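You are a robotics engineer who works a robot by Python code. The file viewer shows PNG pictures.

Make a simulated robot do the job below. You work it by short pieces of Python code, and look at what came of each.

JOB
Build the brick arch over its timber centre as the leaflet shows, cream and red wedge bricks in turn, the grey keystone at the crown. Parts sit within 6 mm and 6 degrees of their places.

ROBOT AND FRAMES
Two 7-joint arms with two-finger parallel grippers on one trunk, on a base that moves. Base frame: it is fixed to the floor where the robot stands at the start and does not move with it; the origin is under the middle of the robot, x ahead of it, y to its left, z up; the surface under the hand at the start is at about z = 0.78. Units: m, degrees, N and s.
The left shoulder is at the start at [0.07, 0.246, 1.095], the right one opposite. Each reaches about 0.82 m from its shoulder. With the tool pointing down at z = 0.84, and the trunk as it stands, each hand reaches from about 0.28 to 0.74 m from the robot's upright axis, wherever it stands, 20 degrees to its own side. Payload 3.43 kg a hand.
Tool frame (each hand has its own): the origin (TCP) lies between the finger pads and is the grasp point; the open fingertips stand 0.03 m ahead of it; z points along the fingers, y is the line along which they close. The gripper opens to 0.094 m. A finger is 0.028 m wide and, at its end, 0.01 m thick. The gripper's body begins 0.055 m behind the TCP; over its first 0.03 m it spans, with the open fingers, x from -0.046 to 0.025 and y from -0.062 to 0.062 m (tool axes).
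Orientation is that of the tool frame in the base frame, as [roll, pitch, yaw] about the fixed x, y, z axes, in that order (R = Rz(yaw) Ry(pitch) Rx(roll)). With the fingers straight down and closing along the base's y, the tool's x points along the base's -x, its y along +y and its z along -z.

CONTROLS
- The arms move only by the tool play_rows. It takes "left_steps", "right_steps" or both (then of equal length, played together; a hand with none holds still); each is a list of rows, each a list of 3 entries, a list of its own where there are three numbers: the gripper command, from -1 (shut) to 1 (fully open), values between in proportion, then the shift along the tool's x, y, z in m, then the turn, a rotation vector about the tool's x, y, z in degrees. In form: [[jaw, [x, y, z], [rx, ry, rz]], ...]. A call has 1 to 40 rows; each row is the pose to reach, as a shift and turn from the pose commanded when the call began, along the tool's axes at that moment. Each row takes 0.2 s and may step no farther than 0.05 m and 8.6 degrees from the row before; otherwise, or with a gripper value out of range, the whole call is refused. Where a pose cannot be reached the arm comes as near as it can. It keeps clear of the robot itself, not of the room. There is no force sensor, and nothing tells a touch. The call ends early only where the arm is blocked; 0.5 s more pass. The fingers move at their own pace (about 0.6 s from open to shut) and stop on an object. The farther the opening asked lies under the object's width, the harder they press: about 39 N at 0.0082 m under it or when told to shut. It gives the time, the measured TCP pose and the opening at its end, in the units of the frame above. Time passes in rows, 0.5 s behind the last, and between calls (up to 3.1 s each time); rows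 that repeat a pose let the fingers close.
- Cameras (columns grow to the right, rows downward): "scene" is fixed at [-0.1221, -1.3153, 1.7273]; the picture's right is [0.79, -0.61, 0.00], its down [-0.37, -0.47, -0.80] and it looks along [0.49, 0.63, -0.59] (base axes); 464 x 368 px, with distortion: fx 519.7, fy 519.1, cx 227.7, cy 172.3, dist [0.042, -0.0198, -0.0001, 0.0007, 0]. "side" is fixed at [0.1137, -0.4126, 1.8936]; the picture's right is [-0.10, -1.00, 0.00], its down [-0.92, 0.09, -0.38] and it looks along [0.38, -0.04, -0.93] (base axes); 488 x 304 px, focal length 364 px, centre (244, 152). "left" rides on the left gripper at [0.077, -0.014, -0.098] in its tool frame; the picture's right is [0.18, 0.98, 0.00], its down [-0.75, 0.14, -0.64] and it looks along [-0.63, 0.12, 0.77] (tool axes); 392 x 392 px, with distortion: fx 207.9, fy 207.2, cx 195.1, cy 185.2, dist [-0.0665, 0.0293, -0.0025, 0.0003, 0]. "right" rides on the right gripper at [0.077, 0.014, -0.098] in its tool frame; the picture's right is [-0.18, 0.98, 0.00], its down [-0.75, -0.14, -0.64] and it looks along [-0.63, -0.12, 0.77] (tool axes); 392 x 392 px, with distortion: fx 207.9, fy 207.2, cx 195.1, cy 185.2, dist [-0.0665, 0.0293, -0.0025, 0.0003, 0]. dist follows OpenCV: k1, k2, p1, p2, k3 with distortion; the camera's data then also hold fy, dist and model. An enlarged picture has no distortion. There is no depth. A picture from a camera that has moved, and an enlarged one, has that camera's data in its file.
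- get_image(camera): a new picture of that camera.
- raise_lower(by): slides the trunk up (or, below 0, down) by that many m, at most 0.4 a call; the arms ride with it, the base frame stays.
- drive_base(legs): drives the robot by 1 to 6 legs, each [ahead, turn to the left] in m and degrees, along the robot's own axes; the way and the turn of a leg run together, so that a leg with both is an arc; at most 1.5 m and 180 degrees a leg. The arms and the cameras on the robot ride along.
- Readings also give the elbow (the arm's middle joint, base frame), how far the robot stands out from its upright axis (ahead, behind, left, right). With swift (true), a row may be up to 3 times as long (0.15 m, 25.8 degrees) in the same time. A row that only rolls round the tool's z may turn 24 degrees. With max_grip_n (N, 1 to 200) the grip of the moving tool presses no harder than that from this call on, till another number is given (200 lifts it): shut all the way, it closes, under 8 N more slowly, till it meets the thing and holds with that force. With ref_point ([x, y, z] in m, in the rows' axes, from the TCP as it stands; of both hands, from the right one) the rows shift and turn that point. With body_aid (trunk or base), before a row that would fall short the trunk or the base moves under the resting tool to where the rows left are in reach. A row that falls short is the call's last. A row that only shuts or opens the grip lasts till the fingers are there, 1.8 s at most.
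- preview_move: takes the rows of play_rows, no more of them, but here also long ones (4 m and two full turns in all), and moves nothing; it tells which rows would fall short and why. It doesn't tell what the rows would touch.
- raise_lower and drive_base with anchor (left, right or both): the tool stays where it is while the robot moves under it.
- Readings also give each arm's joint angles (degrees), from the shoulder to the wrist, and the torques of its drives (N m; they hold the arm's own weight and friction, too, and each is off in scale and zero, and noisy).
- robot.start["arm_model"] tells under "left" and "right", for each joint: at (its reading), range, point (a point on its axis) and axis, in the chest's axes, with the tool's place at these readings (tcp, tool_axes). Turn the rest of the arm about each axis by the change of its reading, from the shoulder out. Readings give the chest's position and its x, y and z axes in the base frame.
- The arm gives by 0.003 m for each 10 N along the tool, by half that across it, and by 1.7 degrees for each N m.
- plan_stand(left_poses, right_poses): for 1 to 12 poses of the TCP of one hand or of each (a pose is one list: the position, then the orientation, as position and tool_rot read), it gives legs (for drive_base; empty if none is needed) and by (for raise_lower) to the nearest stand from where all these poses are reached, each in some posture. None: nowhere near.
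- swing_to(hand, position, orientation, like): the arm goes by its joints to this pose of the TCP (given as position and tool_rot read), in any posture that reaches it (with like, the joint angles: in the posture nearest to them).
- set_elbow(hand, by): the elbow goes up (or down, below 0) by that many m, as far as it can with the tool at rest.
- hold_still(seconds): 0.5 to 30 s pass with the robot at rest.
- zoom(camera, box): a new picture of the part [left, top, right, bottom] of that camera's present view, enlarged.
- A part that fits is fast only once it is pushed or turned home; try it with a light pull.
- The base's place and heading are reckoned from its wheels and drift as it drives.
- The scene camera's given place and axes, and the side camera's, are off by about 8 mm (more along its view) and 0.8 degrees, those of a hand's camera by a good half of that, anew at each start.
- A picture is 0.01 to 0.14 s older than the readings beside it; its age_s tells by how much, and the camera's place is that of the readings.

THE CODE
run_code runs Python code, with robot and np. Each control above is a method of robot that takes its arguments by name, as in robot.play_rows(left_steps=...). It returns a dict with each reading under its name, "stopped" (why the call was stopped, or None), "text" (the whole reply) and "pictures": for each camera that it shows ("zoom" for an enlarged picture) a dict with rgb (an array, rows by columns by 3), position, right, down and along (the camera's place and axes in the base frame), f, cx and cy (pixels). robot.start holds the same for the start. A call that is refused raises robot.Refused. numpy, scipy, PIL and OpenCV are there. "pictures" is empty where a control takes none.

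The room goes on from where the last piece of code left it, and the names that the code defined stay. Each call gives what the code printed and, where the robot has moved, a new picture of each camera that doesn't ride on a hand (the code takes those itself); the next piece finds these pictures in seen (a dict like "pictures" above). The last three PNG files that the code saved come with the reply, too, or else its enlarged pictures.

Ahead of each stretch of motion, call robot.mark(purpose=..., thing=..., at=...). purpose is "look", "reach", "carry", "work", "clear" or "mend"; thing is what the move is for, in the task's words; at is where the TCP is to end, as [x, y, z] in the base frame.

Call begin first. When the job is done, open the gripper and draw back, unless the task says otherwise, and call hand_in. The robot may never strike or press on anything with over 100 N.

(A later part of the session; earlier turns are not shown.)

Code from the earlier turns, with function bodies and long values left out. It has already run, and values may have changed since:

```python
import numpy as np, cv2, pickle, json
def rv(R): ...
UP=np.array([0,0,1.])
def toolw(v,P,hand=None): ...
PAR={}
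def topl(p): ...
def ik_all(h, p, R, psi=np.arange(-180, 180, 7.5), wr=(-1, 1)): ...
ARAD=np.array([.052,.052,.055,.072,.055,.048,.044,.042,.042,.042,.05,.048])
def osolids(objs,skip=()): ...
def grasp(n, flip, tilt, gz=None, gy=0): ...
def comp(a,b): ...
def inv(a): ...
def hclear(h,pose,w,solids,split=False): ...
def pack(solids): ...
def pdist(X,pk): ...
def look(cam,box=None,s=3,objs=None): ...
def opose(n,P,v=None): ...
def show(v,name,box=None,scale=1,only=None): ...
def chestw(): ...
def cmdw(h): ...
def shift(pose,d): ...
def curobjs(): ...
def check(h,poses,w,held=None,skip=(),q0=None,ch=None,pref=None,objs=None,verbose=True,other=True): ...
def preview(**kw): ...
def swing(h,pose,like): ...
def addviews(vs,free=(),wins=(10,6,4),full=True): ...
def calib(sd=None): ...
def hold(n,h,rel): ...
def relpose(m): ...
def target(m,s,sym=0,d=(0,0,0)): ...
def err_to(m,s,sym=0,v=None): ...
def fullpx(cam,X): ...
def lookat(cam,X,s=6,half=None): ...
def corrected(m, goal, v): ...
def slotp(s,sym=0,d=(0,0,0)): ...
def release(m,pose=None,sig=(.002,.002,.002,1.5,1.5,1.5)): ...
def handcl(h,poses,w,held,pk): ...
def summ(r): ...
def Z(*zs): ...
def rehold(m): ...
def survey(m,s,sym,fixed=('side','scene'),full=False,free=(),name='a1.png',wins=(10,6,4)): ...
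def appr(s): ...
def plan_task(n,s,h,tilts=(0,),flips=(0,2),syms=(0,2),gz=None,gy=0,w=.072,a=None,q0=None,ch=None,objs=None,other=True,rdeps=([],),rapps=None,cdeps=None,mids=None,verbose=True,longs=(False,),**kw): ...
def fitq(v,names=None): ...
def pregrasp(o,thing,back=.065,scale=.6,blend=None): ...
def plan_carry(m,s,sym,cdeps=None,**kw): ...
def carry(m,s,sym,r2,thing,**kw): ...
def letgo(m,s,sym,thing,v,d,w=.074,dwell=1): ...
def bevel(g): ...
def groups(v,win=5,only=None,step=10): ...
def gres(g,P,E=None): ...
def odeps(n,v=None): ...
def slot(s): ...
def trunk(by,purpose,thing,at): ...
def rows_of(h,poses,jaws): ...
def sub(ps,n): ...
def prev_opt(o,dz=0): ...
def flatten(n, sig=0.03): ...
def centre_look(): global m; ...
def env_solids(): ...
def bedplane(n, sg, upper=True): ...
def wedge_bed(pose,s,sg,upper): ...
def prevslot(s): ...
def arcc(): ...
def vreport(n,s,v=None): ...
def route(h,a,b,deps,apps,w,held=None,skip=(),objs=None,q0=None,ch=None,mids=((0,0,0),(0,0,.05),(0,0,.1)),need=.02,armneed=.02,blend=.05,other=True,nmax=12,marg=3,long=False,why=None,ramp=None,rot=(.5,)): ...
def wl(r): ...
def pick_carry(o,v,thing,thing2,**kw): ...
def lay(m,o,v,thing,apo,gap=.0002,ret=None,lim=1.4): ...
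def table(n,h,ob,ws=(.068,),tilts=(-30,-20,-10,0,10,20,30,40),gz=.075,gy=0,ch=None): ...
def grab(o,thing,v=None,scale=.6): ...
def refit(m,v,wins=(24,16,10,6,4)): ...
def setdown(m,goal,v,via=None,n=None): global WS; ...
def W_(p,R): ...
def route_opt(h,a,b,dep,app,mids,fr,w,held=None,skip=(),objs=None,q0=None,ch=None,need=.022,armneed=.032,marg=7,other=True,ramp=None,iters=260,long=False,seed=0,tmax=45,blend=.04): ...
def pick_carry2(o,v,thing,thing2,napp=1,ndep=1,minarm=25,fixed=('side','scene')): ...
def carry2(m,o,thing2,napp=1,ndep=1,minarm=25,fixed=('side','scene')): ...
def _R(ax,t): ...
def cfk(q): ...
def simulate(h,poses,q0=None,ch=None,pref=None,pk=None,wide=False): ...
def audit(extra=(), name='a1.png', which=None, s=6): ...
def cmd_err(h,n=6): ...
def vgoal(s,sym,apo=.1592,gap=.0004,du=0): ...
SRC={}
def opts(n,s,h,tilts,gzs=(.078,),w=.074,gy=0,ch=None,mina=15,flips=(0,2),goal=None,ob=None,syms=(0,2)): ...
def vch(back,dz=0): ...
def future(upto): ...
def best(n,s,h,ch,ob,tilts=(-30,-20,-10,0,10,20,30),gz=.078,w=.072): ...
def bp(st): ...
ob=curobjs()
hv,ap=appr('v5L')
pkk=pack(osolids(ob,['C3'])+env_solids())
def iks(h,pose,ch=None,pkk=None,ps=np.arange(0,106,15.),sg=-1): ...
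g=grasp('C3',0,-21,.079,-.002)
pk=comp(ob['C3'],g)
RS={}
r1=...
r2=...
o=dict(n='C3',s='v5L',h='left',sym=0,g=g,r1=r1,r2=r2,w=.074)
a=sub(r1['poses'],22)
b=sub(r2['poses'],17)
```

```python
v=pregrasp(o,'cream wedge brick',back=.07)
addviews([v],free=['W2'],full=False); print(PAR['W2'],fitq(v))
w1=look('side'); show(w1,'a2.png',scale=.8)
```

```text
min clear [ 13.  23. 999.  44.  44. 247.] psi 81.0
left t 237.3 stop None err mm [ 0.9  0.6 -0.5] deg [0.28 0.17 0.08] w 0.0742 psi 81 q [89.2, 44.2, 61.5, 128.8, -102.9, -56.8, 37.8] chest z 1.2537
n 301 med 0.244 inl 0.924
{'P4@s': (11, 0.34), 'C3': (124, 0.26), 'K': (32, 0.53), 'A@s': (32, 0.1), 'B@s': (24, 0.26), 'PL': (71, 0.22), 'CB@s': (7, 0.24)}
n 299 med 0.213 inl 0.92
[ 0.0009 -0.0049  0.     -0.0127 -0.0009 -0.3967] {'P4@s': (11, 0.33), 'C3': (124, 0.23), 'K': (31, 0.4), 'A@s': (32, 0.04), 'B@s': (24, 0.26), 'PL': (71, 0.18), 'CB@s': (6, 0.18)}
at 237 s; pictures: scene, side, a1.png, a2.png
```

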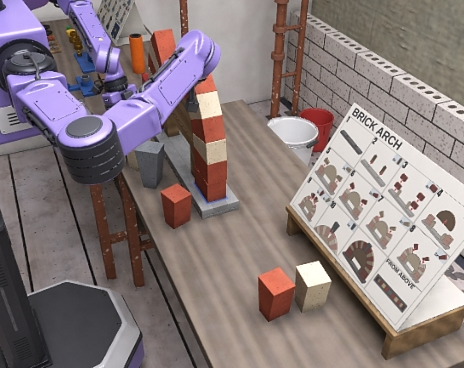

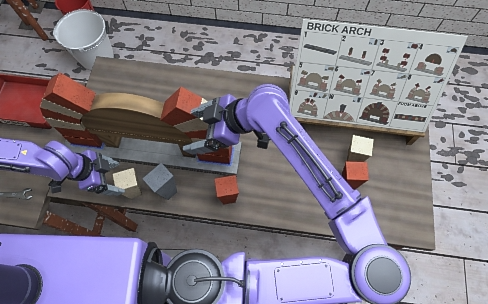

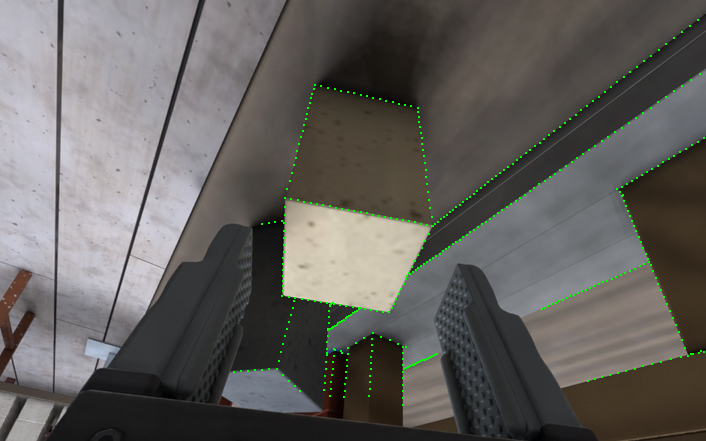

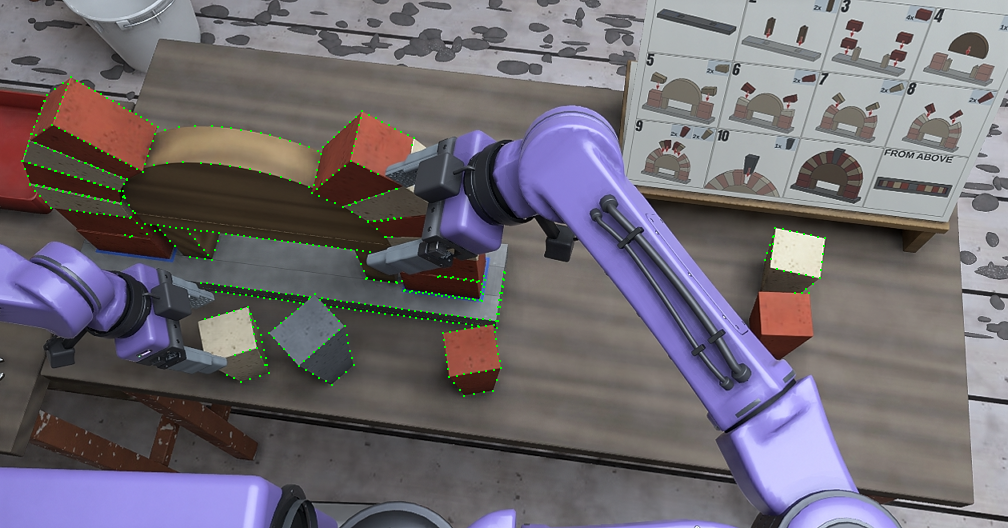

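```python
m,v,ws=pick_carry2(o,v,'cream wedge brick','cream wedge brick to the fifth course on the left')
```

```text
min clear [  9.  24. 999.  79.  79. 250.]
left t 239.8 stop None err mm [ 0.2 -0.1  1. ] deg [0.26 0.15 0.09] w 0.0604 psi 82 q [80.0, 35.6, 60.9, 117.9, -111.5, -52.5, 39.6] chest z 1.2542
n 126 med 0.239 inl 0.929
C3@h in hand [0.3837 0.2783 1.5776] [0.0172 0.0064 0.0953] {'C3@h': (151, 0.38), 'PL': (6, 0.06)}
carry clear [ 13.  22.   6.  59.  59. 228.] marg 11.0 every row is in reach
left t 244.6 stop None err mm [ 2.1  0.3 -1.8] deg [ 0.21 -0.19  0.01] w 0.0604 psi 89 q [94.6, 52.7, 88.8, 98.4, -25.9, -74.3, -38.9] chest z 1.2551
n 190 med 0.739 inl 0.763
hand only [ 1.32 -1.39  2.8 ] [ 0.3  -0.03 -0.02] | all [ 1.44 -1.96  3.  ] [-0.05 -0.19 -0.13] | in hand [ 0.0304  0.0004  0.0748 -0.0106 -0.3341  0.2192]
v5L gap in/out 4.84 4.45 apo 162.11 | off nominal: u 1.3 rad 1.7 tan 3.1 ang 0.24 [{'C3@hx': (67, 3.57)}, {'C3@hx': (104, 0.33)}, {}]
at 245 s; pictures: scene, side, a2.png, a1.png, a3.png
```

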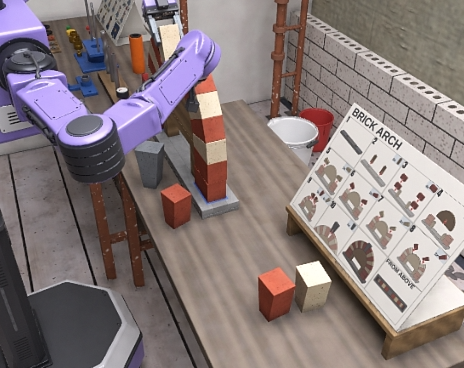

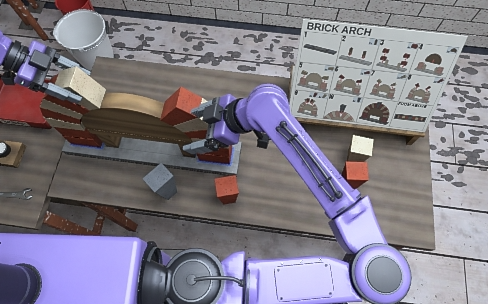

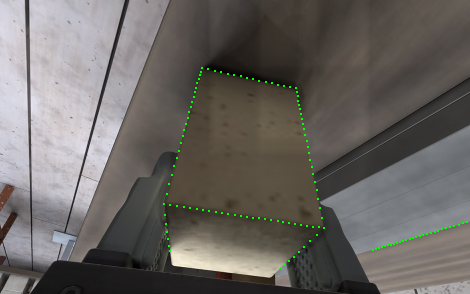

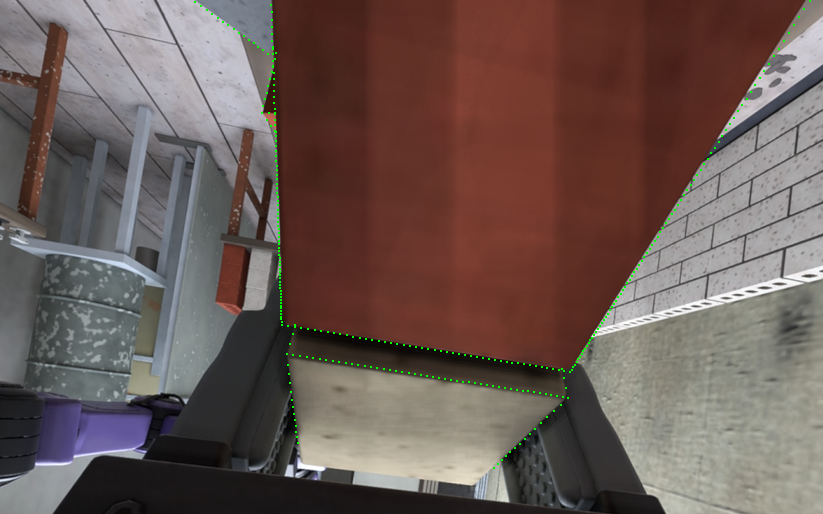

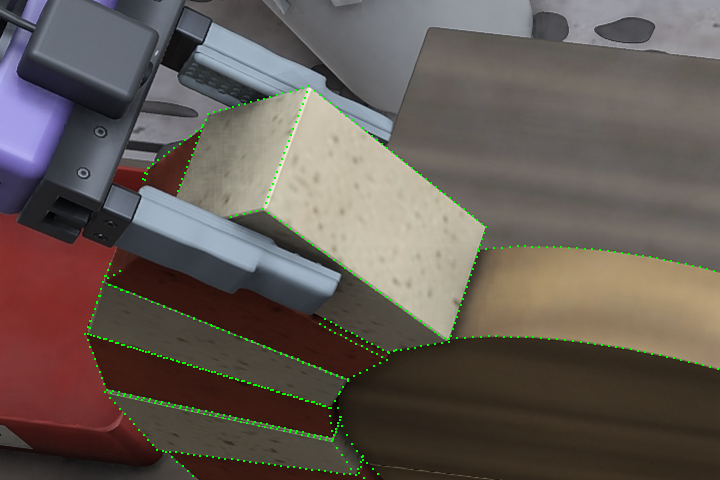

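```python
n,v=lay(m,o,v,'cream wedge brick',.1590,gap=.0002,ret=[-cmdw('left')[1][:,2]*.08])
```

```text
left t 245.5 stop None err mm [ 0.8 -0.6  0.1] deg [ 0.07 -0.42 -0.05] w 0.0604 psi 89 q [94.4, 53.3, 88.6, 98.9, -26.1, -74.1, -39.4] chest z 1.2551
v5L gap in/out 1.71 1.37 apo 160.43 | off nominal: u -0.7 rad 0.1 tan 0.2 ang 0.26
min clear [ 10.  36. 999. 103. 103. 273.]
left t 247.5 stop None err mm [ 0.  -2.5  1.3] deg [ 0.15 -0.1  -0.12] w 0.0803 psi 91 q [100.4, 58.0, 89.3, 94.5, -16.3, -87.0, -37.2] chest z 1.2557
n 716 med 0.366 inl 0.885
C3@s v5L [-0.72 -0.57 -1.55] [-0.1  -0.06  0.06] [{'C3@s': (74, 1.06)}, {'C3@s': (132, 0.29)}, {}]
v5L gap in/out 1.12 0.64 apo 158.74 | off nominal: u -0.8 rad -1.6 tan -0.3 ang 0.13
at 247 s; pictures: scene, side, a2.png
```

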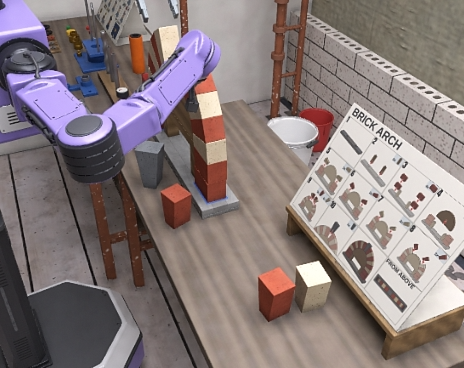

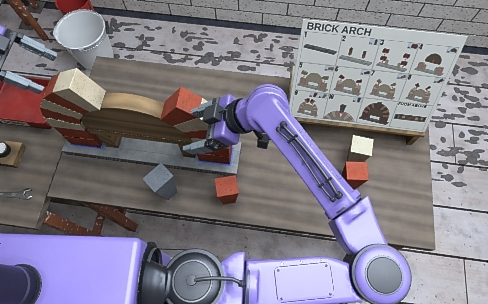

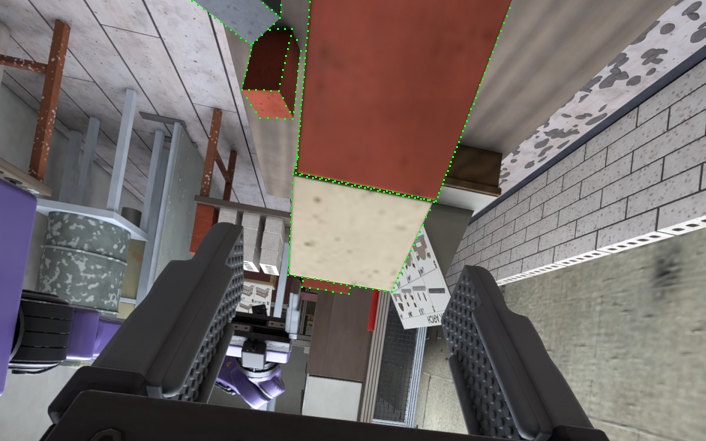

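```python
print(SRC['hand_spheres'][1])
ob=curobjs(); X=(ob['C6'][0]+ob['R6'][0])/2+UP*.06
ws=[lookat('side',X,6,(45,50)),lookat('scene',X,6,(55,45))]
print([fitq(w,['C6','R6']) for w in ws]); show(ws[0],'a1.png'); show(ws[1],'a2.png')
sR=osolids({'R6':ob['R6']}); sO=osolids({'C6':ob['C6']}); sE=env_solids()
for tl in(-10,0,10):
  for gz in(.08,.088,.095):
    for w in(.068,.072):
        pk=comp(ob['C6'],grasp('C6',0,tl,gz,0))
        print(tl,gz,w,'R6',np.round(np.array(hclear('right',pk,w,sR,1))*1e3,1),'own',np.round(np.array(hclear('right',pk,w,sO,1))*1e3,1),'env',np.round(np.array(hclear('right',pk,w,sE,1))*1e3,1))
```

```text
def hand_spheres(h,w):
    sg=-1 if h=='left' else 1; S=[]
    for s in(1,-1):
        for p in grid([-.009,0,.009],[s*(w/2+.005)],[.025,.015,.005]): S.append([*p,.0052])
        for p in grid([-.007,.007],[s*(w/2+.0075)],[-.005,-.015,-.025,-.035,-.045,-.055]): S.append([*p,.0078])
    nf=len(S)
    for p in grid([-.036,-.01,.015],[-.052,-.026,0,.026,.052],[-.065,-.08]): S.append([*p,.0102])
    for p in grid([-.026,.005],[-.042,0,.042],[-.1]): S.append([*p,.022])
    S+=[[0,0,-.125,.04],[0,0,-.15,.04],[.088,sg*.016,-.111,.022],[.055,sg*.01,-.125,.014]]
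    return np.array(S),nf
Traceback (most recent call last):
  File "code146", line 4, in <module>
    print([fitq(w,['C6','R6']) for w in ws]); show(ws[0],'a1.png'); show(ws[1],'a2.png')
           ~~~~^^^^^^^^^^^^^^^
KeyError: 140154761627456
at 247 s; pictures: 1954_zoom.png, 1955_zoom.png, 1956_zoom.png
```

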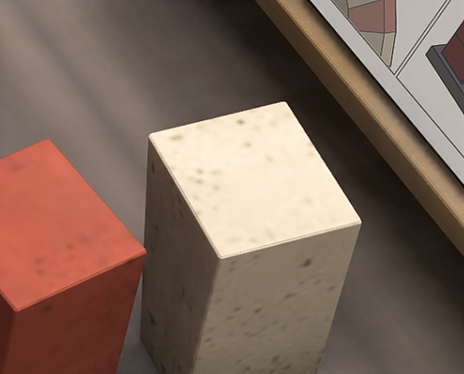

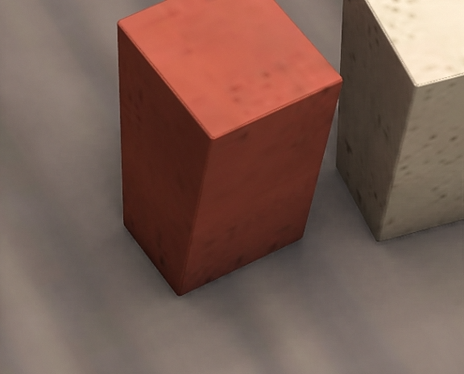

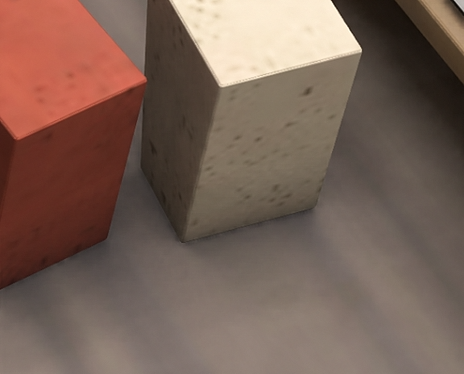

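```python
addviews(ws,free=['o_C6','o_R6'],full=False,wins=(6,4)); ob=curobjs()
print([fitq(w,['C6','R6']) for w in ws]); show(ws[0],'a1.png'); show(ws[1],'a2.png')
sR=osolids({'R6':ob['R6']}); sO=osolids({'C6':ob['C6']}); sE=env_solids()
for tl in(-10,0,10):
  for gz in(.08,.088,.095):
    for w in(.068,.072):
        pk=comp(ob['C6'],grasp('C6',0,tl,gz,0))
        print(tl,gz,w,'R6',np.round(np.array(hclear('right',pk,w,sR,1))*1e3,1),'own',np.round(np.array(hclear('right',pk,w,sO,1))*1e3,1),'env',np.round(np.array(hclear('right',pk,w,sE,1))*1e3,1))
iks('right',comp(ob['C6'],grasp('C6',0,0,.09,0)))
```

```text
n 309 med 0.253 inl 0.977
[{'R6': (4, 0.06), 'C6': (47, 0.19)}, {'R6': (131, 0.26), 'C6': (127, 0.41)}]
-10 0.08 0.068 R6 [ 2.9 31.8] own [ 6.  31.8] env [ 8.  27.8]
-10 0.08 0.072 R6 [ 1.  31.8] own [ 8.  31.8] env [ 6.3 27.8]
-10 0.088 0.068 R6 [ 3.3 39.8] own [ 6.  39.8] env [11.7 31.9]
-10 0.088 0.072 R6 [ 1.3 39.8] own [ 8.  39.8] env [10.  31.9]
-10 0.095 0.068 R6 [ 3.3 46.8] own [ 6.  46.8] env [10.1 35.5]
-10 0.095 0.072 R6 [ 1.3 46.8] own [ 8.  46.8] env [ 8.4 35.5]
0 0.08 0.068 R6 [ 3.8 35.4] own [ 6.  35.4] env [ 7.4 24.2]
0 0.08 0.072 R6 [ 1.8 35.4] own [ 8.  35.4] env [ 5.7 24.2]
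0 0.088 0.068 R6 [ 3.8 43.4] own [ 6.  43.4] env [11.  28.3]
0 0.088 0.072 R6 [ 1.8 43.4] own [ 8.  43.4] env [ 9.2 28.3]
0 0.095 0.068 R6 [ 3.8 50.4] own [ 6.  50.4] env [ 9.8 31.9]
0 0.095 0.072 R6 [ 1.8 50.4] own [ 8.  50.4] env [ 9.8 31.9]
10 0.08 0.068 R6 [ 4.  28.1] own [ 6.  28.1] env [ 6.7 19.6]
10 0.08 0.072 R6 [ 2.  28.1] own [ 8.  28.1] env [ 5.  19.6]
10 0.088 0.068 R6 [ 4.  36.1] own [ 6.  36.1] env [10.3 23.7]
10 0.088 0.072 R6 [ 2.  36.1] own [ 8.  36.1] env [ 8.6 23.7]
10 0.095 0.068 R6 [ 4.  43.1] own [ 6.  43.1] env [10.5 27.3]
10 0.095 0.072 R6 [ 2.  43.1] own [ 8.  43.1] env [ 9.6 27.3]
  psi 0 [  84.   45.    5.   26.   19.  -70. -104.] cl 101 m 24
  psi 15 [  82.   48.   20.   26.    3.  -71. -100.] cl 103 m 24
  psi 30 [ 80.  51.  36.  26. -13. -72. -96.] cl 103 m 24
  psi 45 [ 76.  54.  54.  26. -28. -75. -93.] cl 103 m 24
  psi 60 [ 70.  55.  73.  26. -42. -78. -90.] cl 103 m 24
  psi 75 [ 64.  56.  93.  26. -56. -82. -87.] cl 103 m 24
  psi 90 [ 58.  55. 113.  26. -69. -86. -86.] cl 103 m 24
  psi 105 [ 53.  53. 132.  26. -82. -90. -85.] cl 103 m 15
at 247 s; pictures: a1.png, a2.png
```

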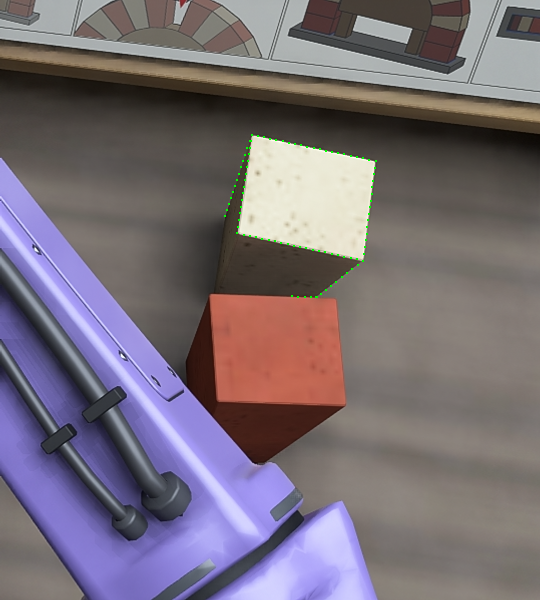

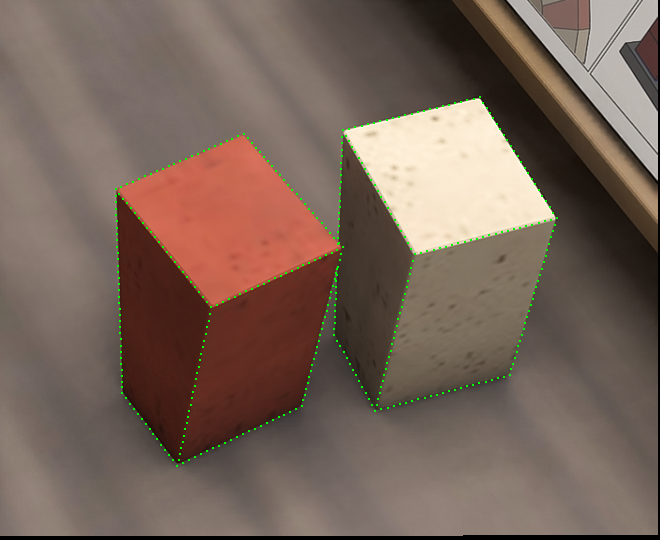

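```python
hv,ap=appr('v5R'); g=grasp('C6',0,-4,.088,-.004); pk=comp(ob['C6'],g); W6=.068
print('R6',np.round(np.array(hclear('right',pk,W6,sR,1))*1e3,1),'env',np.round(np.array(hclear('right',pk,W6,sE,1))*1e3,1),'place',np.round(np.array(hclear('right',comp(vgoal('v5R',2),g),.06,osolids(ob,['C6']),1))*1e3,1))
r1=route_opt('right',cmdw('right'),pk,[],[-pk[1][:,2]*.085],[[-.03,-.47,.3]],[.6],W6,iters=250,blend=.03,ramp=(.03,.09,.3),tmax=22,armneed=.045,need=.025)
print(summ(r1),r1['pen'],r1['x'].round(3)); _=check('right',r1['poses'],W6,verbose=3)
r2=route_opt('right',pk,comp(shift(vgoal('v5R',2),hv),g),[UP*.11],ap[0],[[.02,-.45,.33],[.0,-.2,.43]],[.3,.8],.06,held=('C6',inv(g)),skip=['C6'],q0=r1['q'],ramp=(.1,.012,.35),iters=400,blend=.03,tmax=35,armneed=.045,need=.025,marg=10)
print(summ(r2),r2['pen'],r2['x'].round(3))
_=check('right',r2['poses'],.06,held=('C6',inv(g)),skip=['C6'],q0=r1['q'],verbose=2)
o=dict(n='C6',s='v5R',h='right',sym=2,g=g,r1=r1,r2=r2,w=W6)
print(prev_opt(o)); print(SRC['grab'][1])
show(look('scene'),'a1.png',scale=.3)
```

```text
R6 [ 4.4 42.2] env [10.9 29.6] place [18.3 36.9]
<string>:44: RuntimeWarning: invalid value encountered in cast
n21 len0.58 armnan/nan othnan margnan jumpnan psinan q[-9223372036854775808, -9223372036854775808, -9223372036854775808, -9223372036854775808, -9223372036854775808, -9223372036854775808, -9223372036854775808] (0, 40.0) [[-0.008 -0.441  0.277  0.671  0.056 -0.018  0.01 ]]
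right   i fing body held  arm armW othr  psi marg jump   q
        0   24   89  999  157  157  337   92   16    1   89   92   98  128  -27  -76  -34
        3   44  105  999  182  182  406   91   23    3   87   94   96  121  -28  -85  -37
        6  106  135  999  197  197  463   89   36    5   85   93   94  108  -33  -93  -43
        9  128  165  999  235  235  463   86   53    6   82   89   92   91  -40  -97  -52
       12   81  117  999  188  188  462   82   58    8   79   80   89   69  -47  -95  -64
       15   30   68  999  141  141  456   77   36   10   74   65   88   38  -50  -90  -81
       18    4   37  999  111  111  451   72   21    5   67   56   89   23  -47  -85  -90
       19    4   32  999  105  105  448   72   16    6   65   52   90   18  -46  -85  -92
       20    4   30  999  nan  nan  nan  nan  nan  nan  nan  nan  nan  nan  nan  nan  nan
Traceback (most recent call last):
  File "code148", line 5, in <module>
    r2=route_opt('right',pk,comp(shift(vgoal('v5R',2),hv),g),[UP*.11],ap[0],[[.02,-.45,.33],[.0,-.2,.43]],[.3,.8],.06,held=('C6',inv(g)),skip=['C6'],q0=r1['q'],ramp=(.1,.012,.35),iters=400,blend=.03,tmax=35,armneed=.045,need=.025,marg=10)
IndexError: list index out of range
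at 247 s; pictures: none, as the robot has not moved
```

```python
g=grasp('C6',0,10,.088,-.003); pk=comp(ob['C6'],g)
print('R6',np.round(np.array(hclear('right',pk,W6,sR,1))*1e3,1),'env',np.round(np.array(hclear('right',pk,W6,sE,1))*1e3,1),'place',np.round(np.array(hclear('right',comp(vgoal('v5R',2),g),.06,osolids(ob,['C6']),1))*1e3,1))
r1=route_opt('right',cmdw('right'),pk,[],[-pk[1][:,2]*.085],[[-.01,-.44,.29]],[.6],W6,iters=250,blend=.03,ramp=(.03,.09,.3),tmax=22,armneed=.045,need=.025)
print(summ(r1),r1['pen'],r1['x'].round(3)); _=check('right',r1['poses'],W6,verbose=3)
r2=route_opt('right',pk,comp(shift(vgoal('v5R',2),hv),g),[UP*.11],ap[0],[[.02,-.45,.33],[.0,-.2,.43]],[.3,.8],.06,held=('C6',inv(g)),skip=['C6'],q0=r1['q'],ramp=(.1,.012,.35),iters=400,blend=.03,tmax=35,armneed=.045,need=.025,marg=10)
print(summ(r2),r2['pen'],r2['x'].round(3))
_=check('right',r2['poses'],.06,held=('C6',inv(g)),skip=['C6'],q0=r1['q'],verbose=2)
o=dict(n='C6',s='v5R',h='right',sym=2,g=g,r1=r1,r2=r2,w=W6)
print(prev_opt(o)); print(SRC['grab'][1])
show(look('scene'),'a1.png',scale=.3)
```

```text
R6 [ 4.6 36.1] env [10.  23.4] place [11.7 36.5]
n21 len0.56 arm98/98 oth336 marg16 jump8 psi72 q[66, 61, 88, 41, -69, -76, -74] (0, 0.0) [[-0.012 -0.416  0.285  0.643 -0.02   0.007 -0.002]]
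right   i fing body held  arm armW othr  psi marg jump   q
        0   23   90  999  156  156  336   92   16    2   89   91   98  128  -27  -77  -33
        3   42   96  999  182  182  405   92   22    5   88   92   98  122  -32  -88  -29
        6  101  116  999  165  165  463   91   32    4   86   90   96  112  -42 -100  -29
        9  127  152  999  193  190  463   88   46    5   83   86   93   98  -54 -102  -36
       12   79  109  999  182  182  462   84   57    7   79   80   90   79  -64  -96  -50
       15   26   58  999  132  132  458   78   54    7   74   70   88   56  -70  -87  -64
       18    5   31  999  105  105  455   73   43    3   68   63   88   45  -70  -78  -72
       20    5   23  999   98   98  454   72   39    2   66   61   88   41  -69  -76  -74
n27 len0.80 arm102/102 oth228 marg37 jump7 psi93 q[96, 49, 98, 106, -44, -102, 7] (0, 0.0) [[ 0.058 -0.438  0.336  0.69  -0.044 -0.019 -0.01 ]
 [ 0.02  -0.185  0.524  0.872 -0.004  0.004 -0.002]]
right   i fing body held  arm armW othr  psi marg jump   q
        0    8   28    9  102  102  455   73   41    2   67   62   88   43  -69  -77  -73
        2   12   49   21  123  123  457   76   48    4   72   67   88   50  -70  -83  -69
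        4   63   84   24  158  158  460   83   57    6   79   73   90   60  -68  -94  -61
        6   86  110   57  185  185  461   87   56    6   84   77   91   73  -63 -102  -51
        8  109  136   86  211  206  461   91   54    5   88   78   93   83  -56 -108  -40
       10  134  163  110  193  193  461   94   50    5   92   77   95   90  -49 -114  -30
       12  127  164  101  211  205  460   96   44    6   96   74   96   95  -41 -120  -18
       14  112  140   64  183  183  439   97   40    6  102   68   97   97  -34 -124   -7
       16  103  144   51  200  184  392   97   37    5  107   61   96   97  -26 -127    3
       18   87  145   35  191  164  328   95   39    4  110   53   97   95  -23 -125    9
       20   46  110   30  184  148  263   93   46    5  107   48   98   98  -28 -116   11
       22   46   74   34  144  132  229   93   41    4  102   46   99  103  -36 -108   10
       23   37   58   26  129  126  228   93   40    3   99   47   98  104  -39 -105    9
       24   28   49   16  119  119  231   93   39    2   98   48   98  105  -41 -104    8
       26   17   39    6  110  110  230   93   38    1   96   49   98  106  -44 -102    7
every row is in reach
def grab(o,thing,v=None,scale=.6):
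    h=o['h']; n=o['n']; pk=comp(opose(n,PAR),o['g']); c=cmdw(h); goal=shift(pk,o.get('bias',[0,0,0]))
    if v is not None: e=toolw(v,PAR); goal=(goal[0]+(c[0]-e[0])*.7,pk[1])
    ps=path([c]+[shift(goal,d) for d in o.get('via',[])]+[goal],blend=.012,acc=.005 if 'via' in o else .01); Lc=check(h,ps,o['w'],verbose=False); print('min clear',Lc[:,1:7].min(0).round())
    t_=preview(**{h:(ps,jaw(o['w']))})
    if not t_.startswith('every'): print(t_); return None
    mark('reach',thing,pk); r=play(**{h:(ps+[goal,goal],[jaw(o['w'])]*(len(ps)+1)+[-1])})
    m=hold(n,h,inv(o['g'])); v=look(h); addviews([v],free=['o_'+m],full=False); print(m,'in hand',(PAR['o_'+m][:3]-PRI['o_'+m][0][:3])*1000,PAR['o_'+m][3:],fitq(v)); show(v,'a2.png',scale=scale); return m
at 247 s; pictures: scene, side, a1.png
```

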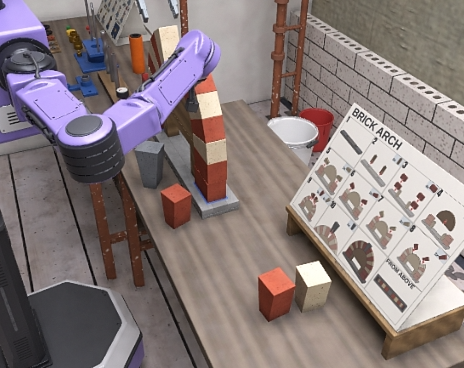

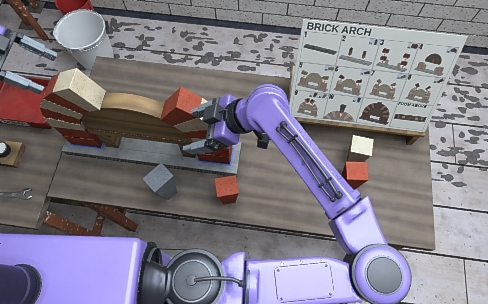

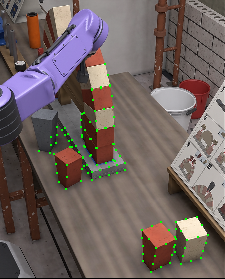

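```python
v=pregrasp(o,'cream wedge brick',back=.06)
X=ob['C6'][0]+UP*.1; w1=lookat('scene',X,6,(50,45)); addviews([v,w1],free=['o_C6','o_R6'],full=False); show(w1,'a2.png'); show(v,'a1.png',scale=.7)
e=toolw(v,PAR); pk=comp(opose('C6',PAR),o['g']); print('tool in pick frame',(pk[1].T@(e[0]-pk[0])*1e3).round(1),(pk[1].T@rv(e[1]@pk[1].T)).round(2),'cmd',(pk[1].T@(cmdw('right')[0]-pk[0])*1e3).round(1),fitq(v))
```

```text
min clear [ 16.  53. 999. 127. 127. 337.] psi 77.0
right t 251.7 stop None err mm [-0.8 -0.7 -1.5] deg [-0.01 -0.    0.03] w 0.0682 psi 76 q [75.0, 68.5, 85.1, 54.0, -69.2, -84.7, -65.7] chest z 1.2522
n 178 med 0.385 inl 0.978
{'R6': (86, 0.6), 'C6': (92, 0.32)}
n 373 med 0.346 inl 0.933
tool in pick frame [  0.7   1.2 -59.1] [ 0.03 -0.01 -0.18] cmd [  0.2  -0.  -60. ] {'R6': (85, 0.32), 'C6': (92, 0.32)}
at 252 s; pictures: scene, side, a2.png, a1.png
```

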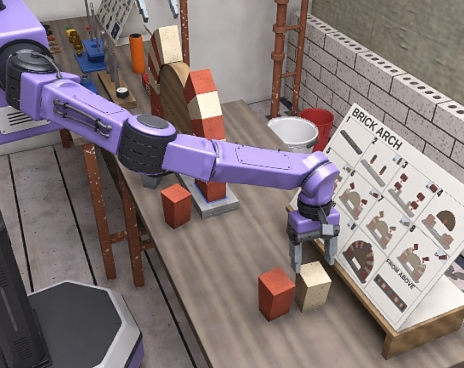

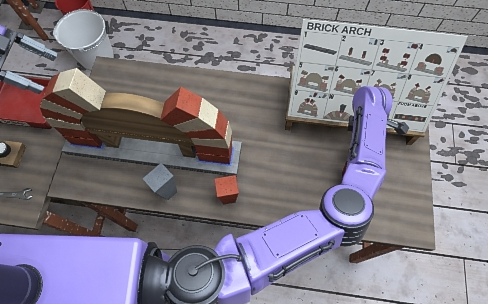

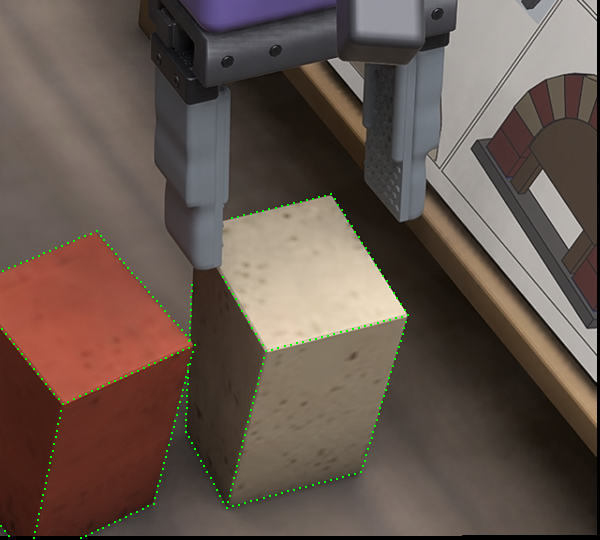

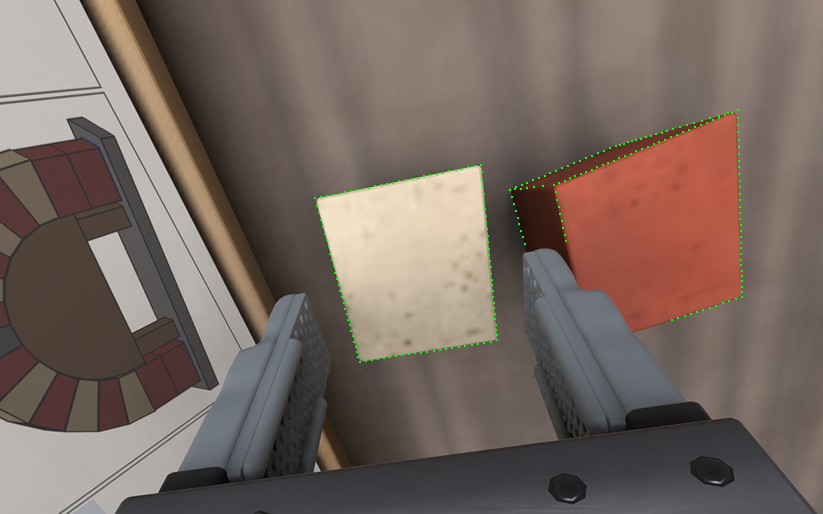

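```python
o['bias']=-pk[1][:,1]*.0005
m,v,ws=pick_carry2(o,v,'cream wedge brick','cream wedge brick to the fifth course on the right')
```

```text
min clear [  5.  22. 999.  97.  97. 454.]
right t 254.1 stop None err mm [-1.3 -3.  -0.7] deg [ 0.11  0.06 -0.16] w 0.0606 psi 69 q [68.6, 61.0, 83.1, 40.9, -66.4, -75.6, -74.4] chest z 1.2522
n 206 med 0.503 inl 0.762
C6@h in hand [-2.1865 -0.3849  0.9822] [0.0304 0.1547 0.1183] {'R6': (94, 0.58), 'C6@h': (111, 0.47)}
carry clear [ 10.  27.   6. 101. 101. 230.] marg 38.0 every row is in reach
right t 260.1 stop None err mm [ 2.2 -2.5 -3.1] deg [-0.19  0.05 -0.21] w 0.0606 psi 92 q [97.9, 49.1, 95.9, 106.3, -42.8, -100.9, 6.0] chest z 1.2527
n 226 med 0.444 inl 0.814
hand only [ 1.44 -1.03  2.71] [ 0.01  0.05 -0.32] | all [ 1.63 -1.1   2.7 ] [-0.06 -0.04 -0.38] | in hand [-0.0147 -0.0005  0.0881  0.1099  0.1427  0.1779]
v5R gap in/out 2.84 2.95 apo 162.44 | off nominal: u 1.4 rad 2.9 tan 0.3 ang 0.39 [{'C6@hx': (84, 0.55)}, {'C6@hx': (28, 0.15)}, {}]
at 260 s; pictures: scene, side, a2.png, a1.png, a3.png
```

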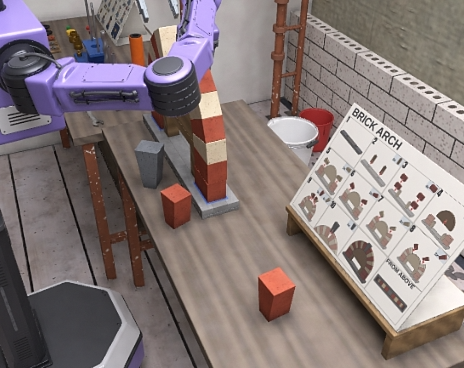

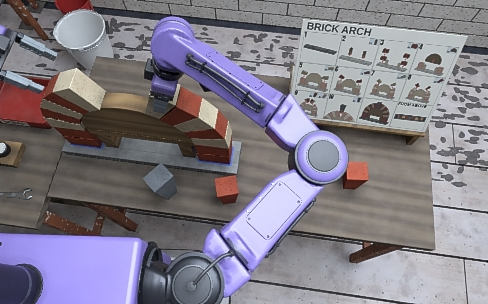

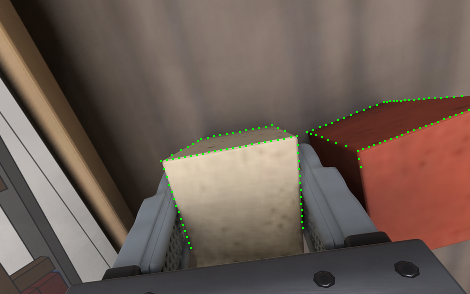

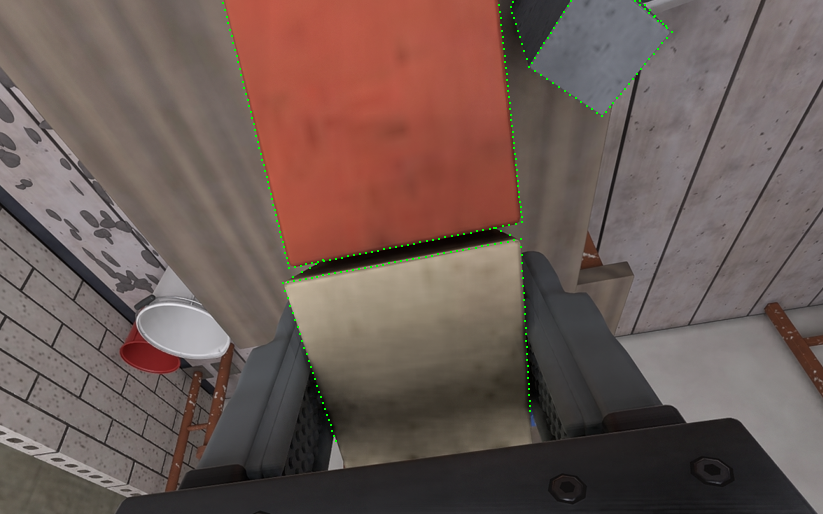

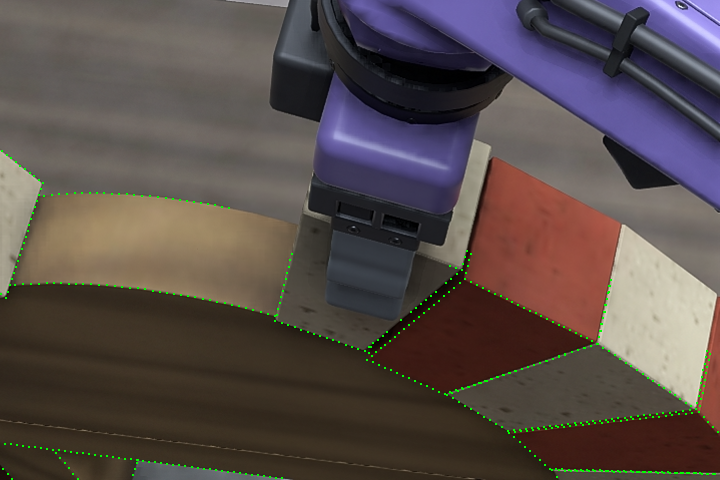

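```python
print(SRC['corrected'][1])
n,v=lay(m,o,v,'cream wedge brick',.1589,gap=.0002,ret=[-cmdw('right')[1][:,2]*.07])
```

```text
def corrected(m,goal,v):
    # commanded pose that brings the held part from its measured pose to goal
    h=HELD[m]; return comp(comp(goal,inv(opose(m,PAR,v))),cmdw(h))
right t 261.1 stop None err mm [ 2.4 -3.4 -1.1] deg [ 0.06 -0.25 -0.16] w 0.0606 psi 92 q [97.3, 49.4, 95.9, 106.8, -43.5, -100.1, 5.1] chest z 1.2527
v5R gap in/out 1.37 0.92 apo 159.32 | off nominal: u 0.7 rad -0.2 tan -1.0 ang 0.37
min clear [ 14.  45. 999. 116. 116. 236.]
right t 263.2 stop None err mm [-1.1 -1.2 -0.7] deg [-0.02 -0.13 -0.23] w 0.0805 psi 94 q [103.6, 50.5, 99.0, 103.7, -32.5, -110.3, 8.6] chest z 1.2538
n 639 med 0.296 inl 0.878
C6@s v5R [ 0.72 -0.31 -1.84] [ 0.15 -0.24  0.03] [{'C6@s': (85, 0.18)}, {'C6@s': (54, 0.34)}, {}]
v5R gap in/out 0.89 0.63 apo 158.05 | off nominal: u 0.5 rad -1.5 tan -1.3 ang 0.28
at 263 s; pictures: scene, side, a2.png
```

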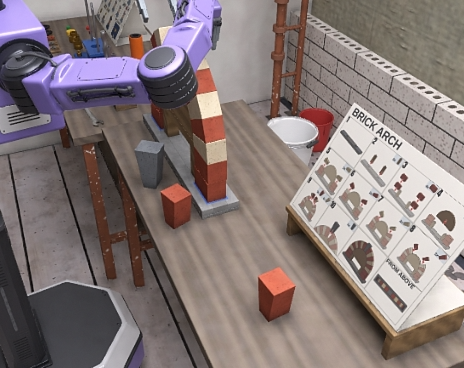

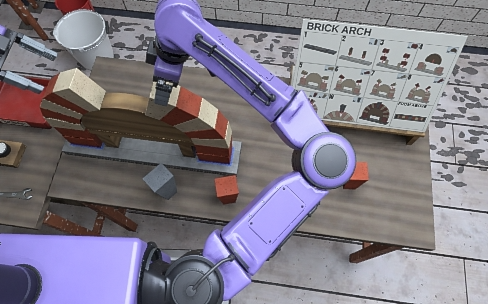

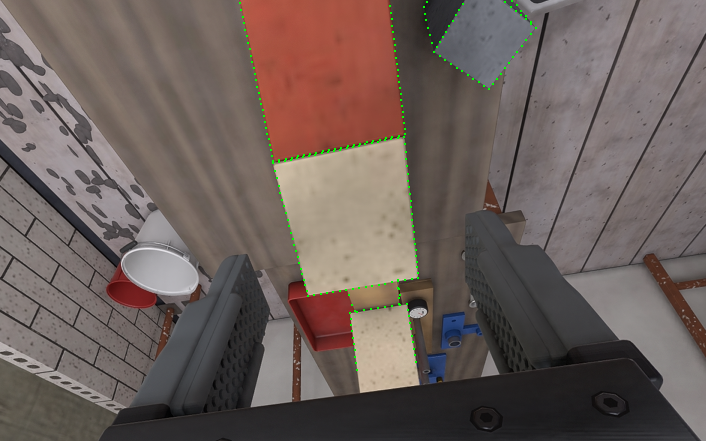

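```python
print(topl(cmdw('left')[0]).round(3),topl(cmdw('right')[0]).round(3))
print('R5 right v6L'); opts('R5','v6L','right',(-35,-25,-15,-5,5,15,25),gzs=(.08,),w=.074)
print('R5 right v6R'); opts('R5','v6R','right',(-35,-25,-15,-5,5,15,25),gzs=(.08,),w=.074,flips=(0,))
print('R5 left v6L'); opts('R5','v6L','left',(-35,-25,-15,-5,5,15,25,35),gzs=(.08,),w=.074)
print('R6 right v6L'); opts('R6','v6L','right',(-15,-5,5,15,25),gzs=(.08,),w=.074,flips=(0,))
print('R6 right v6R'); opts('R6','v6R','right',(-15,-5,5,15,25),gzs=(.08,),w=.074,flips=(0,))
show(look('scene'),'a1.png',scale=.3)
```

```text
[-0.002  0.17   0.427] [-0.002 -0.136  0.448]
R5 right v6L
0 -35 0.08 pick f 21 b 18 own 15 arm 48(7) rot 24  | sym0 f 1 b 19 arm -1(0) rot 163 | sym2 f 1 b 27 arm 89(8) rot 22
0 -25 0.08 pick f 19 b 15 own 23 arm 28(6) rot 18  | sym0 f 4 b 25 arm -1(0) rot 163 | sym2 f 3 b 37 arm 81(8) rot 22
0 -15 0.08 pick f 18 b 20 own 29 arm 28(5) rot 17  | sym0 f 9 b 29 arm 78(2) rot 163 | sym2 f 6 b 34 arm 93(7) rot 22
0 -5 0.08 pick f 19 b 24 own 34 arm 38(7) rot 21  | sym0 f 14 b 31 arm 89(4) rot 163 | sym2 f 10 b 29 arm 106(7) rot 22
0 5 0.08 pick f 20 b 28 own 32 arm 48(8) rot 29  | sym0 f 10 b 30 arm 98(4) rot 163 | sym2 f 14 b 30 arm 89(5) rot 22
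0 15 0.08 pick f 19 b 32 own 24 arm 57(8) rot 37  | sym0 f 6 b 29 arm 93(4) rot 163 | sym2 f 9 b 28 arm 78(2) rot 22
0 25 0.08 pick f 18 b 35 own 16 arm 67(8) rot 46  | sym0 f 3 b 40 arm 81(5) rot 163 | sym2 f 4 b 21 arm -1(0) rot 22
2 -35 0.08 pick f 19 b 6 own 15 arm 58(8) rot 163  | sym0 f 1 b 27 arm 89(8) rot 163 | sym2 f 1 b 19 arm -1(0) rot 22
2 -25 0.08 pick f 18 b 12 own 23 arm 67(7) rot 163  | sym0 f 3 b 37 arm 81(8) rot 163 | sym2 f 4 b 25 arm -1(0) rot 22
2 -15 0.08 pick f 19 b 19 own 29 arm 51(1) rot 163  | sym0 f 6 b 34 arm 93(7) rot 163 | sym2 f 9 b 29 arm 78(2) rot 22
2 -5 0.08 pick f 20 b 22 own 34 arm 48(3) rot 163  | sym0 f 10 b 29 arm 106(7) rot 163 | sym2 f 14 b 31 arm 89(4) rot 22
2 5 0.08 pick f 19 b 18 own 32 arm 38(7) rot 163  | sym0 f 14 b 30 arm 89(5) rot 163 | sym2 f 10 b 30 arm 98(4) rot 22
2 15 0.08 pick f 18 b 19 own 24 arm 28(5) rot 164  | sym0 f 9 b 28 arm 78(2) rot 163 | sym2 f 6 b 29 arm 93(4) rot 22
2 25 0.08 pick f 19 b 17 own 16 arm 28(7) rot 164  | sym0 f 4 b 21 arm -1(0) rot 163 | sym2 f 3 b 40 arm 81(5) rot 22
R5 right v6R
0 -35 0.08 pick f 21 b 18 own 15 arm 48(7) rot 24  | sym0 f 2 b 27 arm 89(3) rot 163 | sym2 f 2 b 20 arm 86(9) rot 22
0 -25 0.08 pick f 19 b 15 own 23 arm 28(6) rot 18  | sym0 f 3 b 38 arm 81(5) rot 163 | sym2 f 4 b 25 arm 95(9) rot 22
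0 -15 0.08 pick f 18 b 20 own 29 arm 28(5) rot 17  | sym0 f 6 b 34 arm 93(6) rot 163 | sym2 f 9 b 29 arm 91(9) rot 22
0 -5 0.08 pick f 19 b 24 own 34 arm 38(7) rot 21  | sym0 f 10 b 29 arm 106(6) rot 163 | sym2 f 14 b 31 arm 89(8) rot 22
0 5 0.08 pick f 20 b 28 own 32 arm 48(8) rot 29  | sym0 f 14 b 30 arm 89(5) rot 163 | sym2 f 10 b 31 arm 106(8) rot 22
0 15 0.08 pick f 19 b 32 own 24 arm 57(8) rot 37  | sym0 f 9 b 29 arm 91(6) rot 163 | sym2 f 6 b 29 arm 93(8) rot 22
0 25 0.08 pick f 18 b 35 own 16 arm 67(8) rot 46  | sym0 f 4 b 21 arm 95(7) rot 163 | sym2 f 3 b 40 arm 81(7) rot 22
R5 left v6L
0 25 0.08 pick f 18 b 35 own 16 arm 67(2) rot 166  | sym0 f 3 b 40 arm 81(7) rot 163 | sym2 f 4 b 21 arm 96(8) rot 22
0 35 0.08 pick f 19 b 27 own 18 arm 58(3) rot 167  | sym0 f 1 b 51 arm 89(6) rot 163 | sym2 f 1 b 12 arm 87(9) rot 22
2 -35 0.08 pick f 19 b 33 own 15 arm 58(3) rot 22  | sym0 f 1 b 27 arm 89(3) rot 163 | sym2 f 1 b 19 arm 87(9) rot 22
2 -25 0.08 pick f 18 b 30 own 23 arm 67(2) rot 29  | sym0 f 3 b 37 arm 81(5) rot 163 | sym2 f 4 b 25 arm 96(8) rot 22
R6 right v6L
0 -15 0.08 pick f 48 b 78 own 29 arm 121(7) rot 6  | sym0 f 9 b 29 arm 78(2) rot 175 | sym2 f 6 b 34 arm 93(7) rot 15
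0 -5 0.08 pick f 49 b 80 own 34 arm 126(6) rot 14  | sym0 f 14 b 31 arm 89(4) rot 175 | sym2 f 10 b 29 arm 106(7) rot 15
0 5 0.08 pick f 49 b 81 own 32 arm 126(6) rot 23  | sym0 f 10 b 30 arm 98(4) rot 175 | sym2 f 14 b 30 arm 89(5) rot 15
0 15 0.08 pick f 48 b 83 own 24 arm 121(6) rot 33  | sym0 f 6 b 29 arm 93(4) rot 175 | sym2 f 9 b 28 arm 78(2) rot 15
0 25 0.08 pick f 48 b 84 own 16 arm 109(6) rot 43  | sym0 f 3 b 40 arm 81(5) rot 175 | sym2 f 4 b 21 arm -1(0) rot 15
R6 right v6R
0 -15 0.08 pick f 48 b 78 own 29 arm 121(7) rot 6  | sym0 f 6 b 34 arm 93(6) rot 175 | sym2 f 9 b 29 arm 91(9) rot 15
0 -5 0.08 pick f 49 b 80 own 34 arm 126(6) rot 14  | sym0 f 10 b 29 arm 106(6) rot 175 | sym2 f 14 b 31 arm 89(8) rot 15
0 5 0.08 pick f 49 b 81 own 32 arm 126(6) rot 23  | sym0 f 14 b 30 arm 89(5) rot 175 | sym2 f 10 b 31 arm 106(8) rot 15
0 15 0.08 pick f 48 b 83 own 24 arm 121(6) rot 33  | sym0 f 9 b 29 arm 91(6) rot 175 | sym2 f 6 b 29 arm 93(8) rot 15
0 25 0.08 pick f 48 b 84 own 16 arm 109(6) rot 43  | sym0 f 4 b 21 arm 95(7) rot 175 | sym2 f 3 b 40 arm 81(7) rot 15
at 263 s; pictures: a1.png
```

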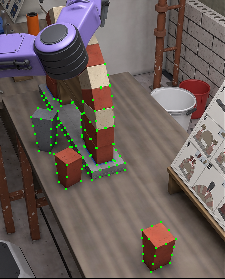

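```python
ob=curobjs(); hv,ap=appr('v6L'); g=grasp('R5',0,-3,.08,0); pk=comp(ob['R5'],g)
iks('right',pk,pkk=pack(osolids(ob,['R5'])+env_solids()))
r1=route_opt('right',cmdw('right'),pk,[],[-pk[1][:,2]*.085],[[-.09,-.27,.38]],[.5],.074,iters=300,blend=.03,ramp=(.03,.09,.3),tmax=22,armneed=.045,need=.025,marg=10)
print(summ(r1),r1['pen'],r1['x'].round(3)); _=check('right',r1['poses'],.074,verbose=2)
show(look('scene'),'a1.png',scale=.3)
```

```text
psi 0 [123.   4.  -3. 124.  95.  -3. 160.] cl 11 m 12
  psi 15 [123.  18.   3. 124. -92. -11. -18.] cl 40 m 20
  psi 30 [121.  32.   9. 124. -92. -25. -19.] cl 40 m 20
  psi 45 [117.  46.  17. 124. -92. -39. -20.] cl 40 m 20
  psi 60 [108.  58.  30. 124. -93. -53. -21.] cl 40 m 20
  psi 75 [ 87.  69.  54. 124. -94. -67. -22.] cl 40 m 20
  psi 90 [ 45.  72. 100. 124. -95. -81. -23.] cl 40 m 20
  psi 105 [ 11.  65. 137. 124. -97. -95. -25.] cl 40 m 10
n20 len0.53 arm38/38 oth261 marg10 jump12 psi82 q[70, 72, 73, 124, -94, -73, -23] (np.float64(0.2), np.float64(0.6)) [[-0.161 -0.37   0.355  0.101  0.137  0.124  0.08 ]]
right   i fing body held  arm armW othr  psi marg jump   q
        0   26   89  999  167  152  261   94   40    1  103   52   99  104  -32 -111    8
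        2   27   94  999  147  147  293   95   34    5  101   59  100  110  -29 -111    5
        4   35   90  999  174  170  344   96   26    7   99   73  100  118  -24 -112   -1
        6   53  104  999  167  167  400   95   21    7   96   87   99  123  -19 -115  -10
        8   69  105  999  189  189  441   93   16    6   92   98   95  128  -22 -115  -22
       10   59   59  999  126  126  434   88   12   12   88   98   87  132  -42 -102  -31
       12   42   34  999   64   61  403   86   10   12   83   88   81  134  -66  -90  -27
       14   21   24  999   38   38  383   85   13    7   78   78   77  131  -83  -84  -22
       16    9   25  999   39   39  387   83   17    3   73   75   74  127  -90  -78  -22
       18    9   25  999   40   39  392   82   20    1   71   72   73  124  -94  -74  -23
       19    9   25  999   40   40  393   82   20    1   70   72   73  124  -94  -73  -23
at 263 s; pictures: a1.png
```

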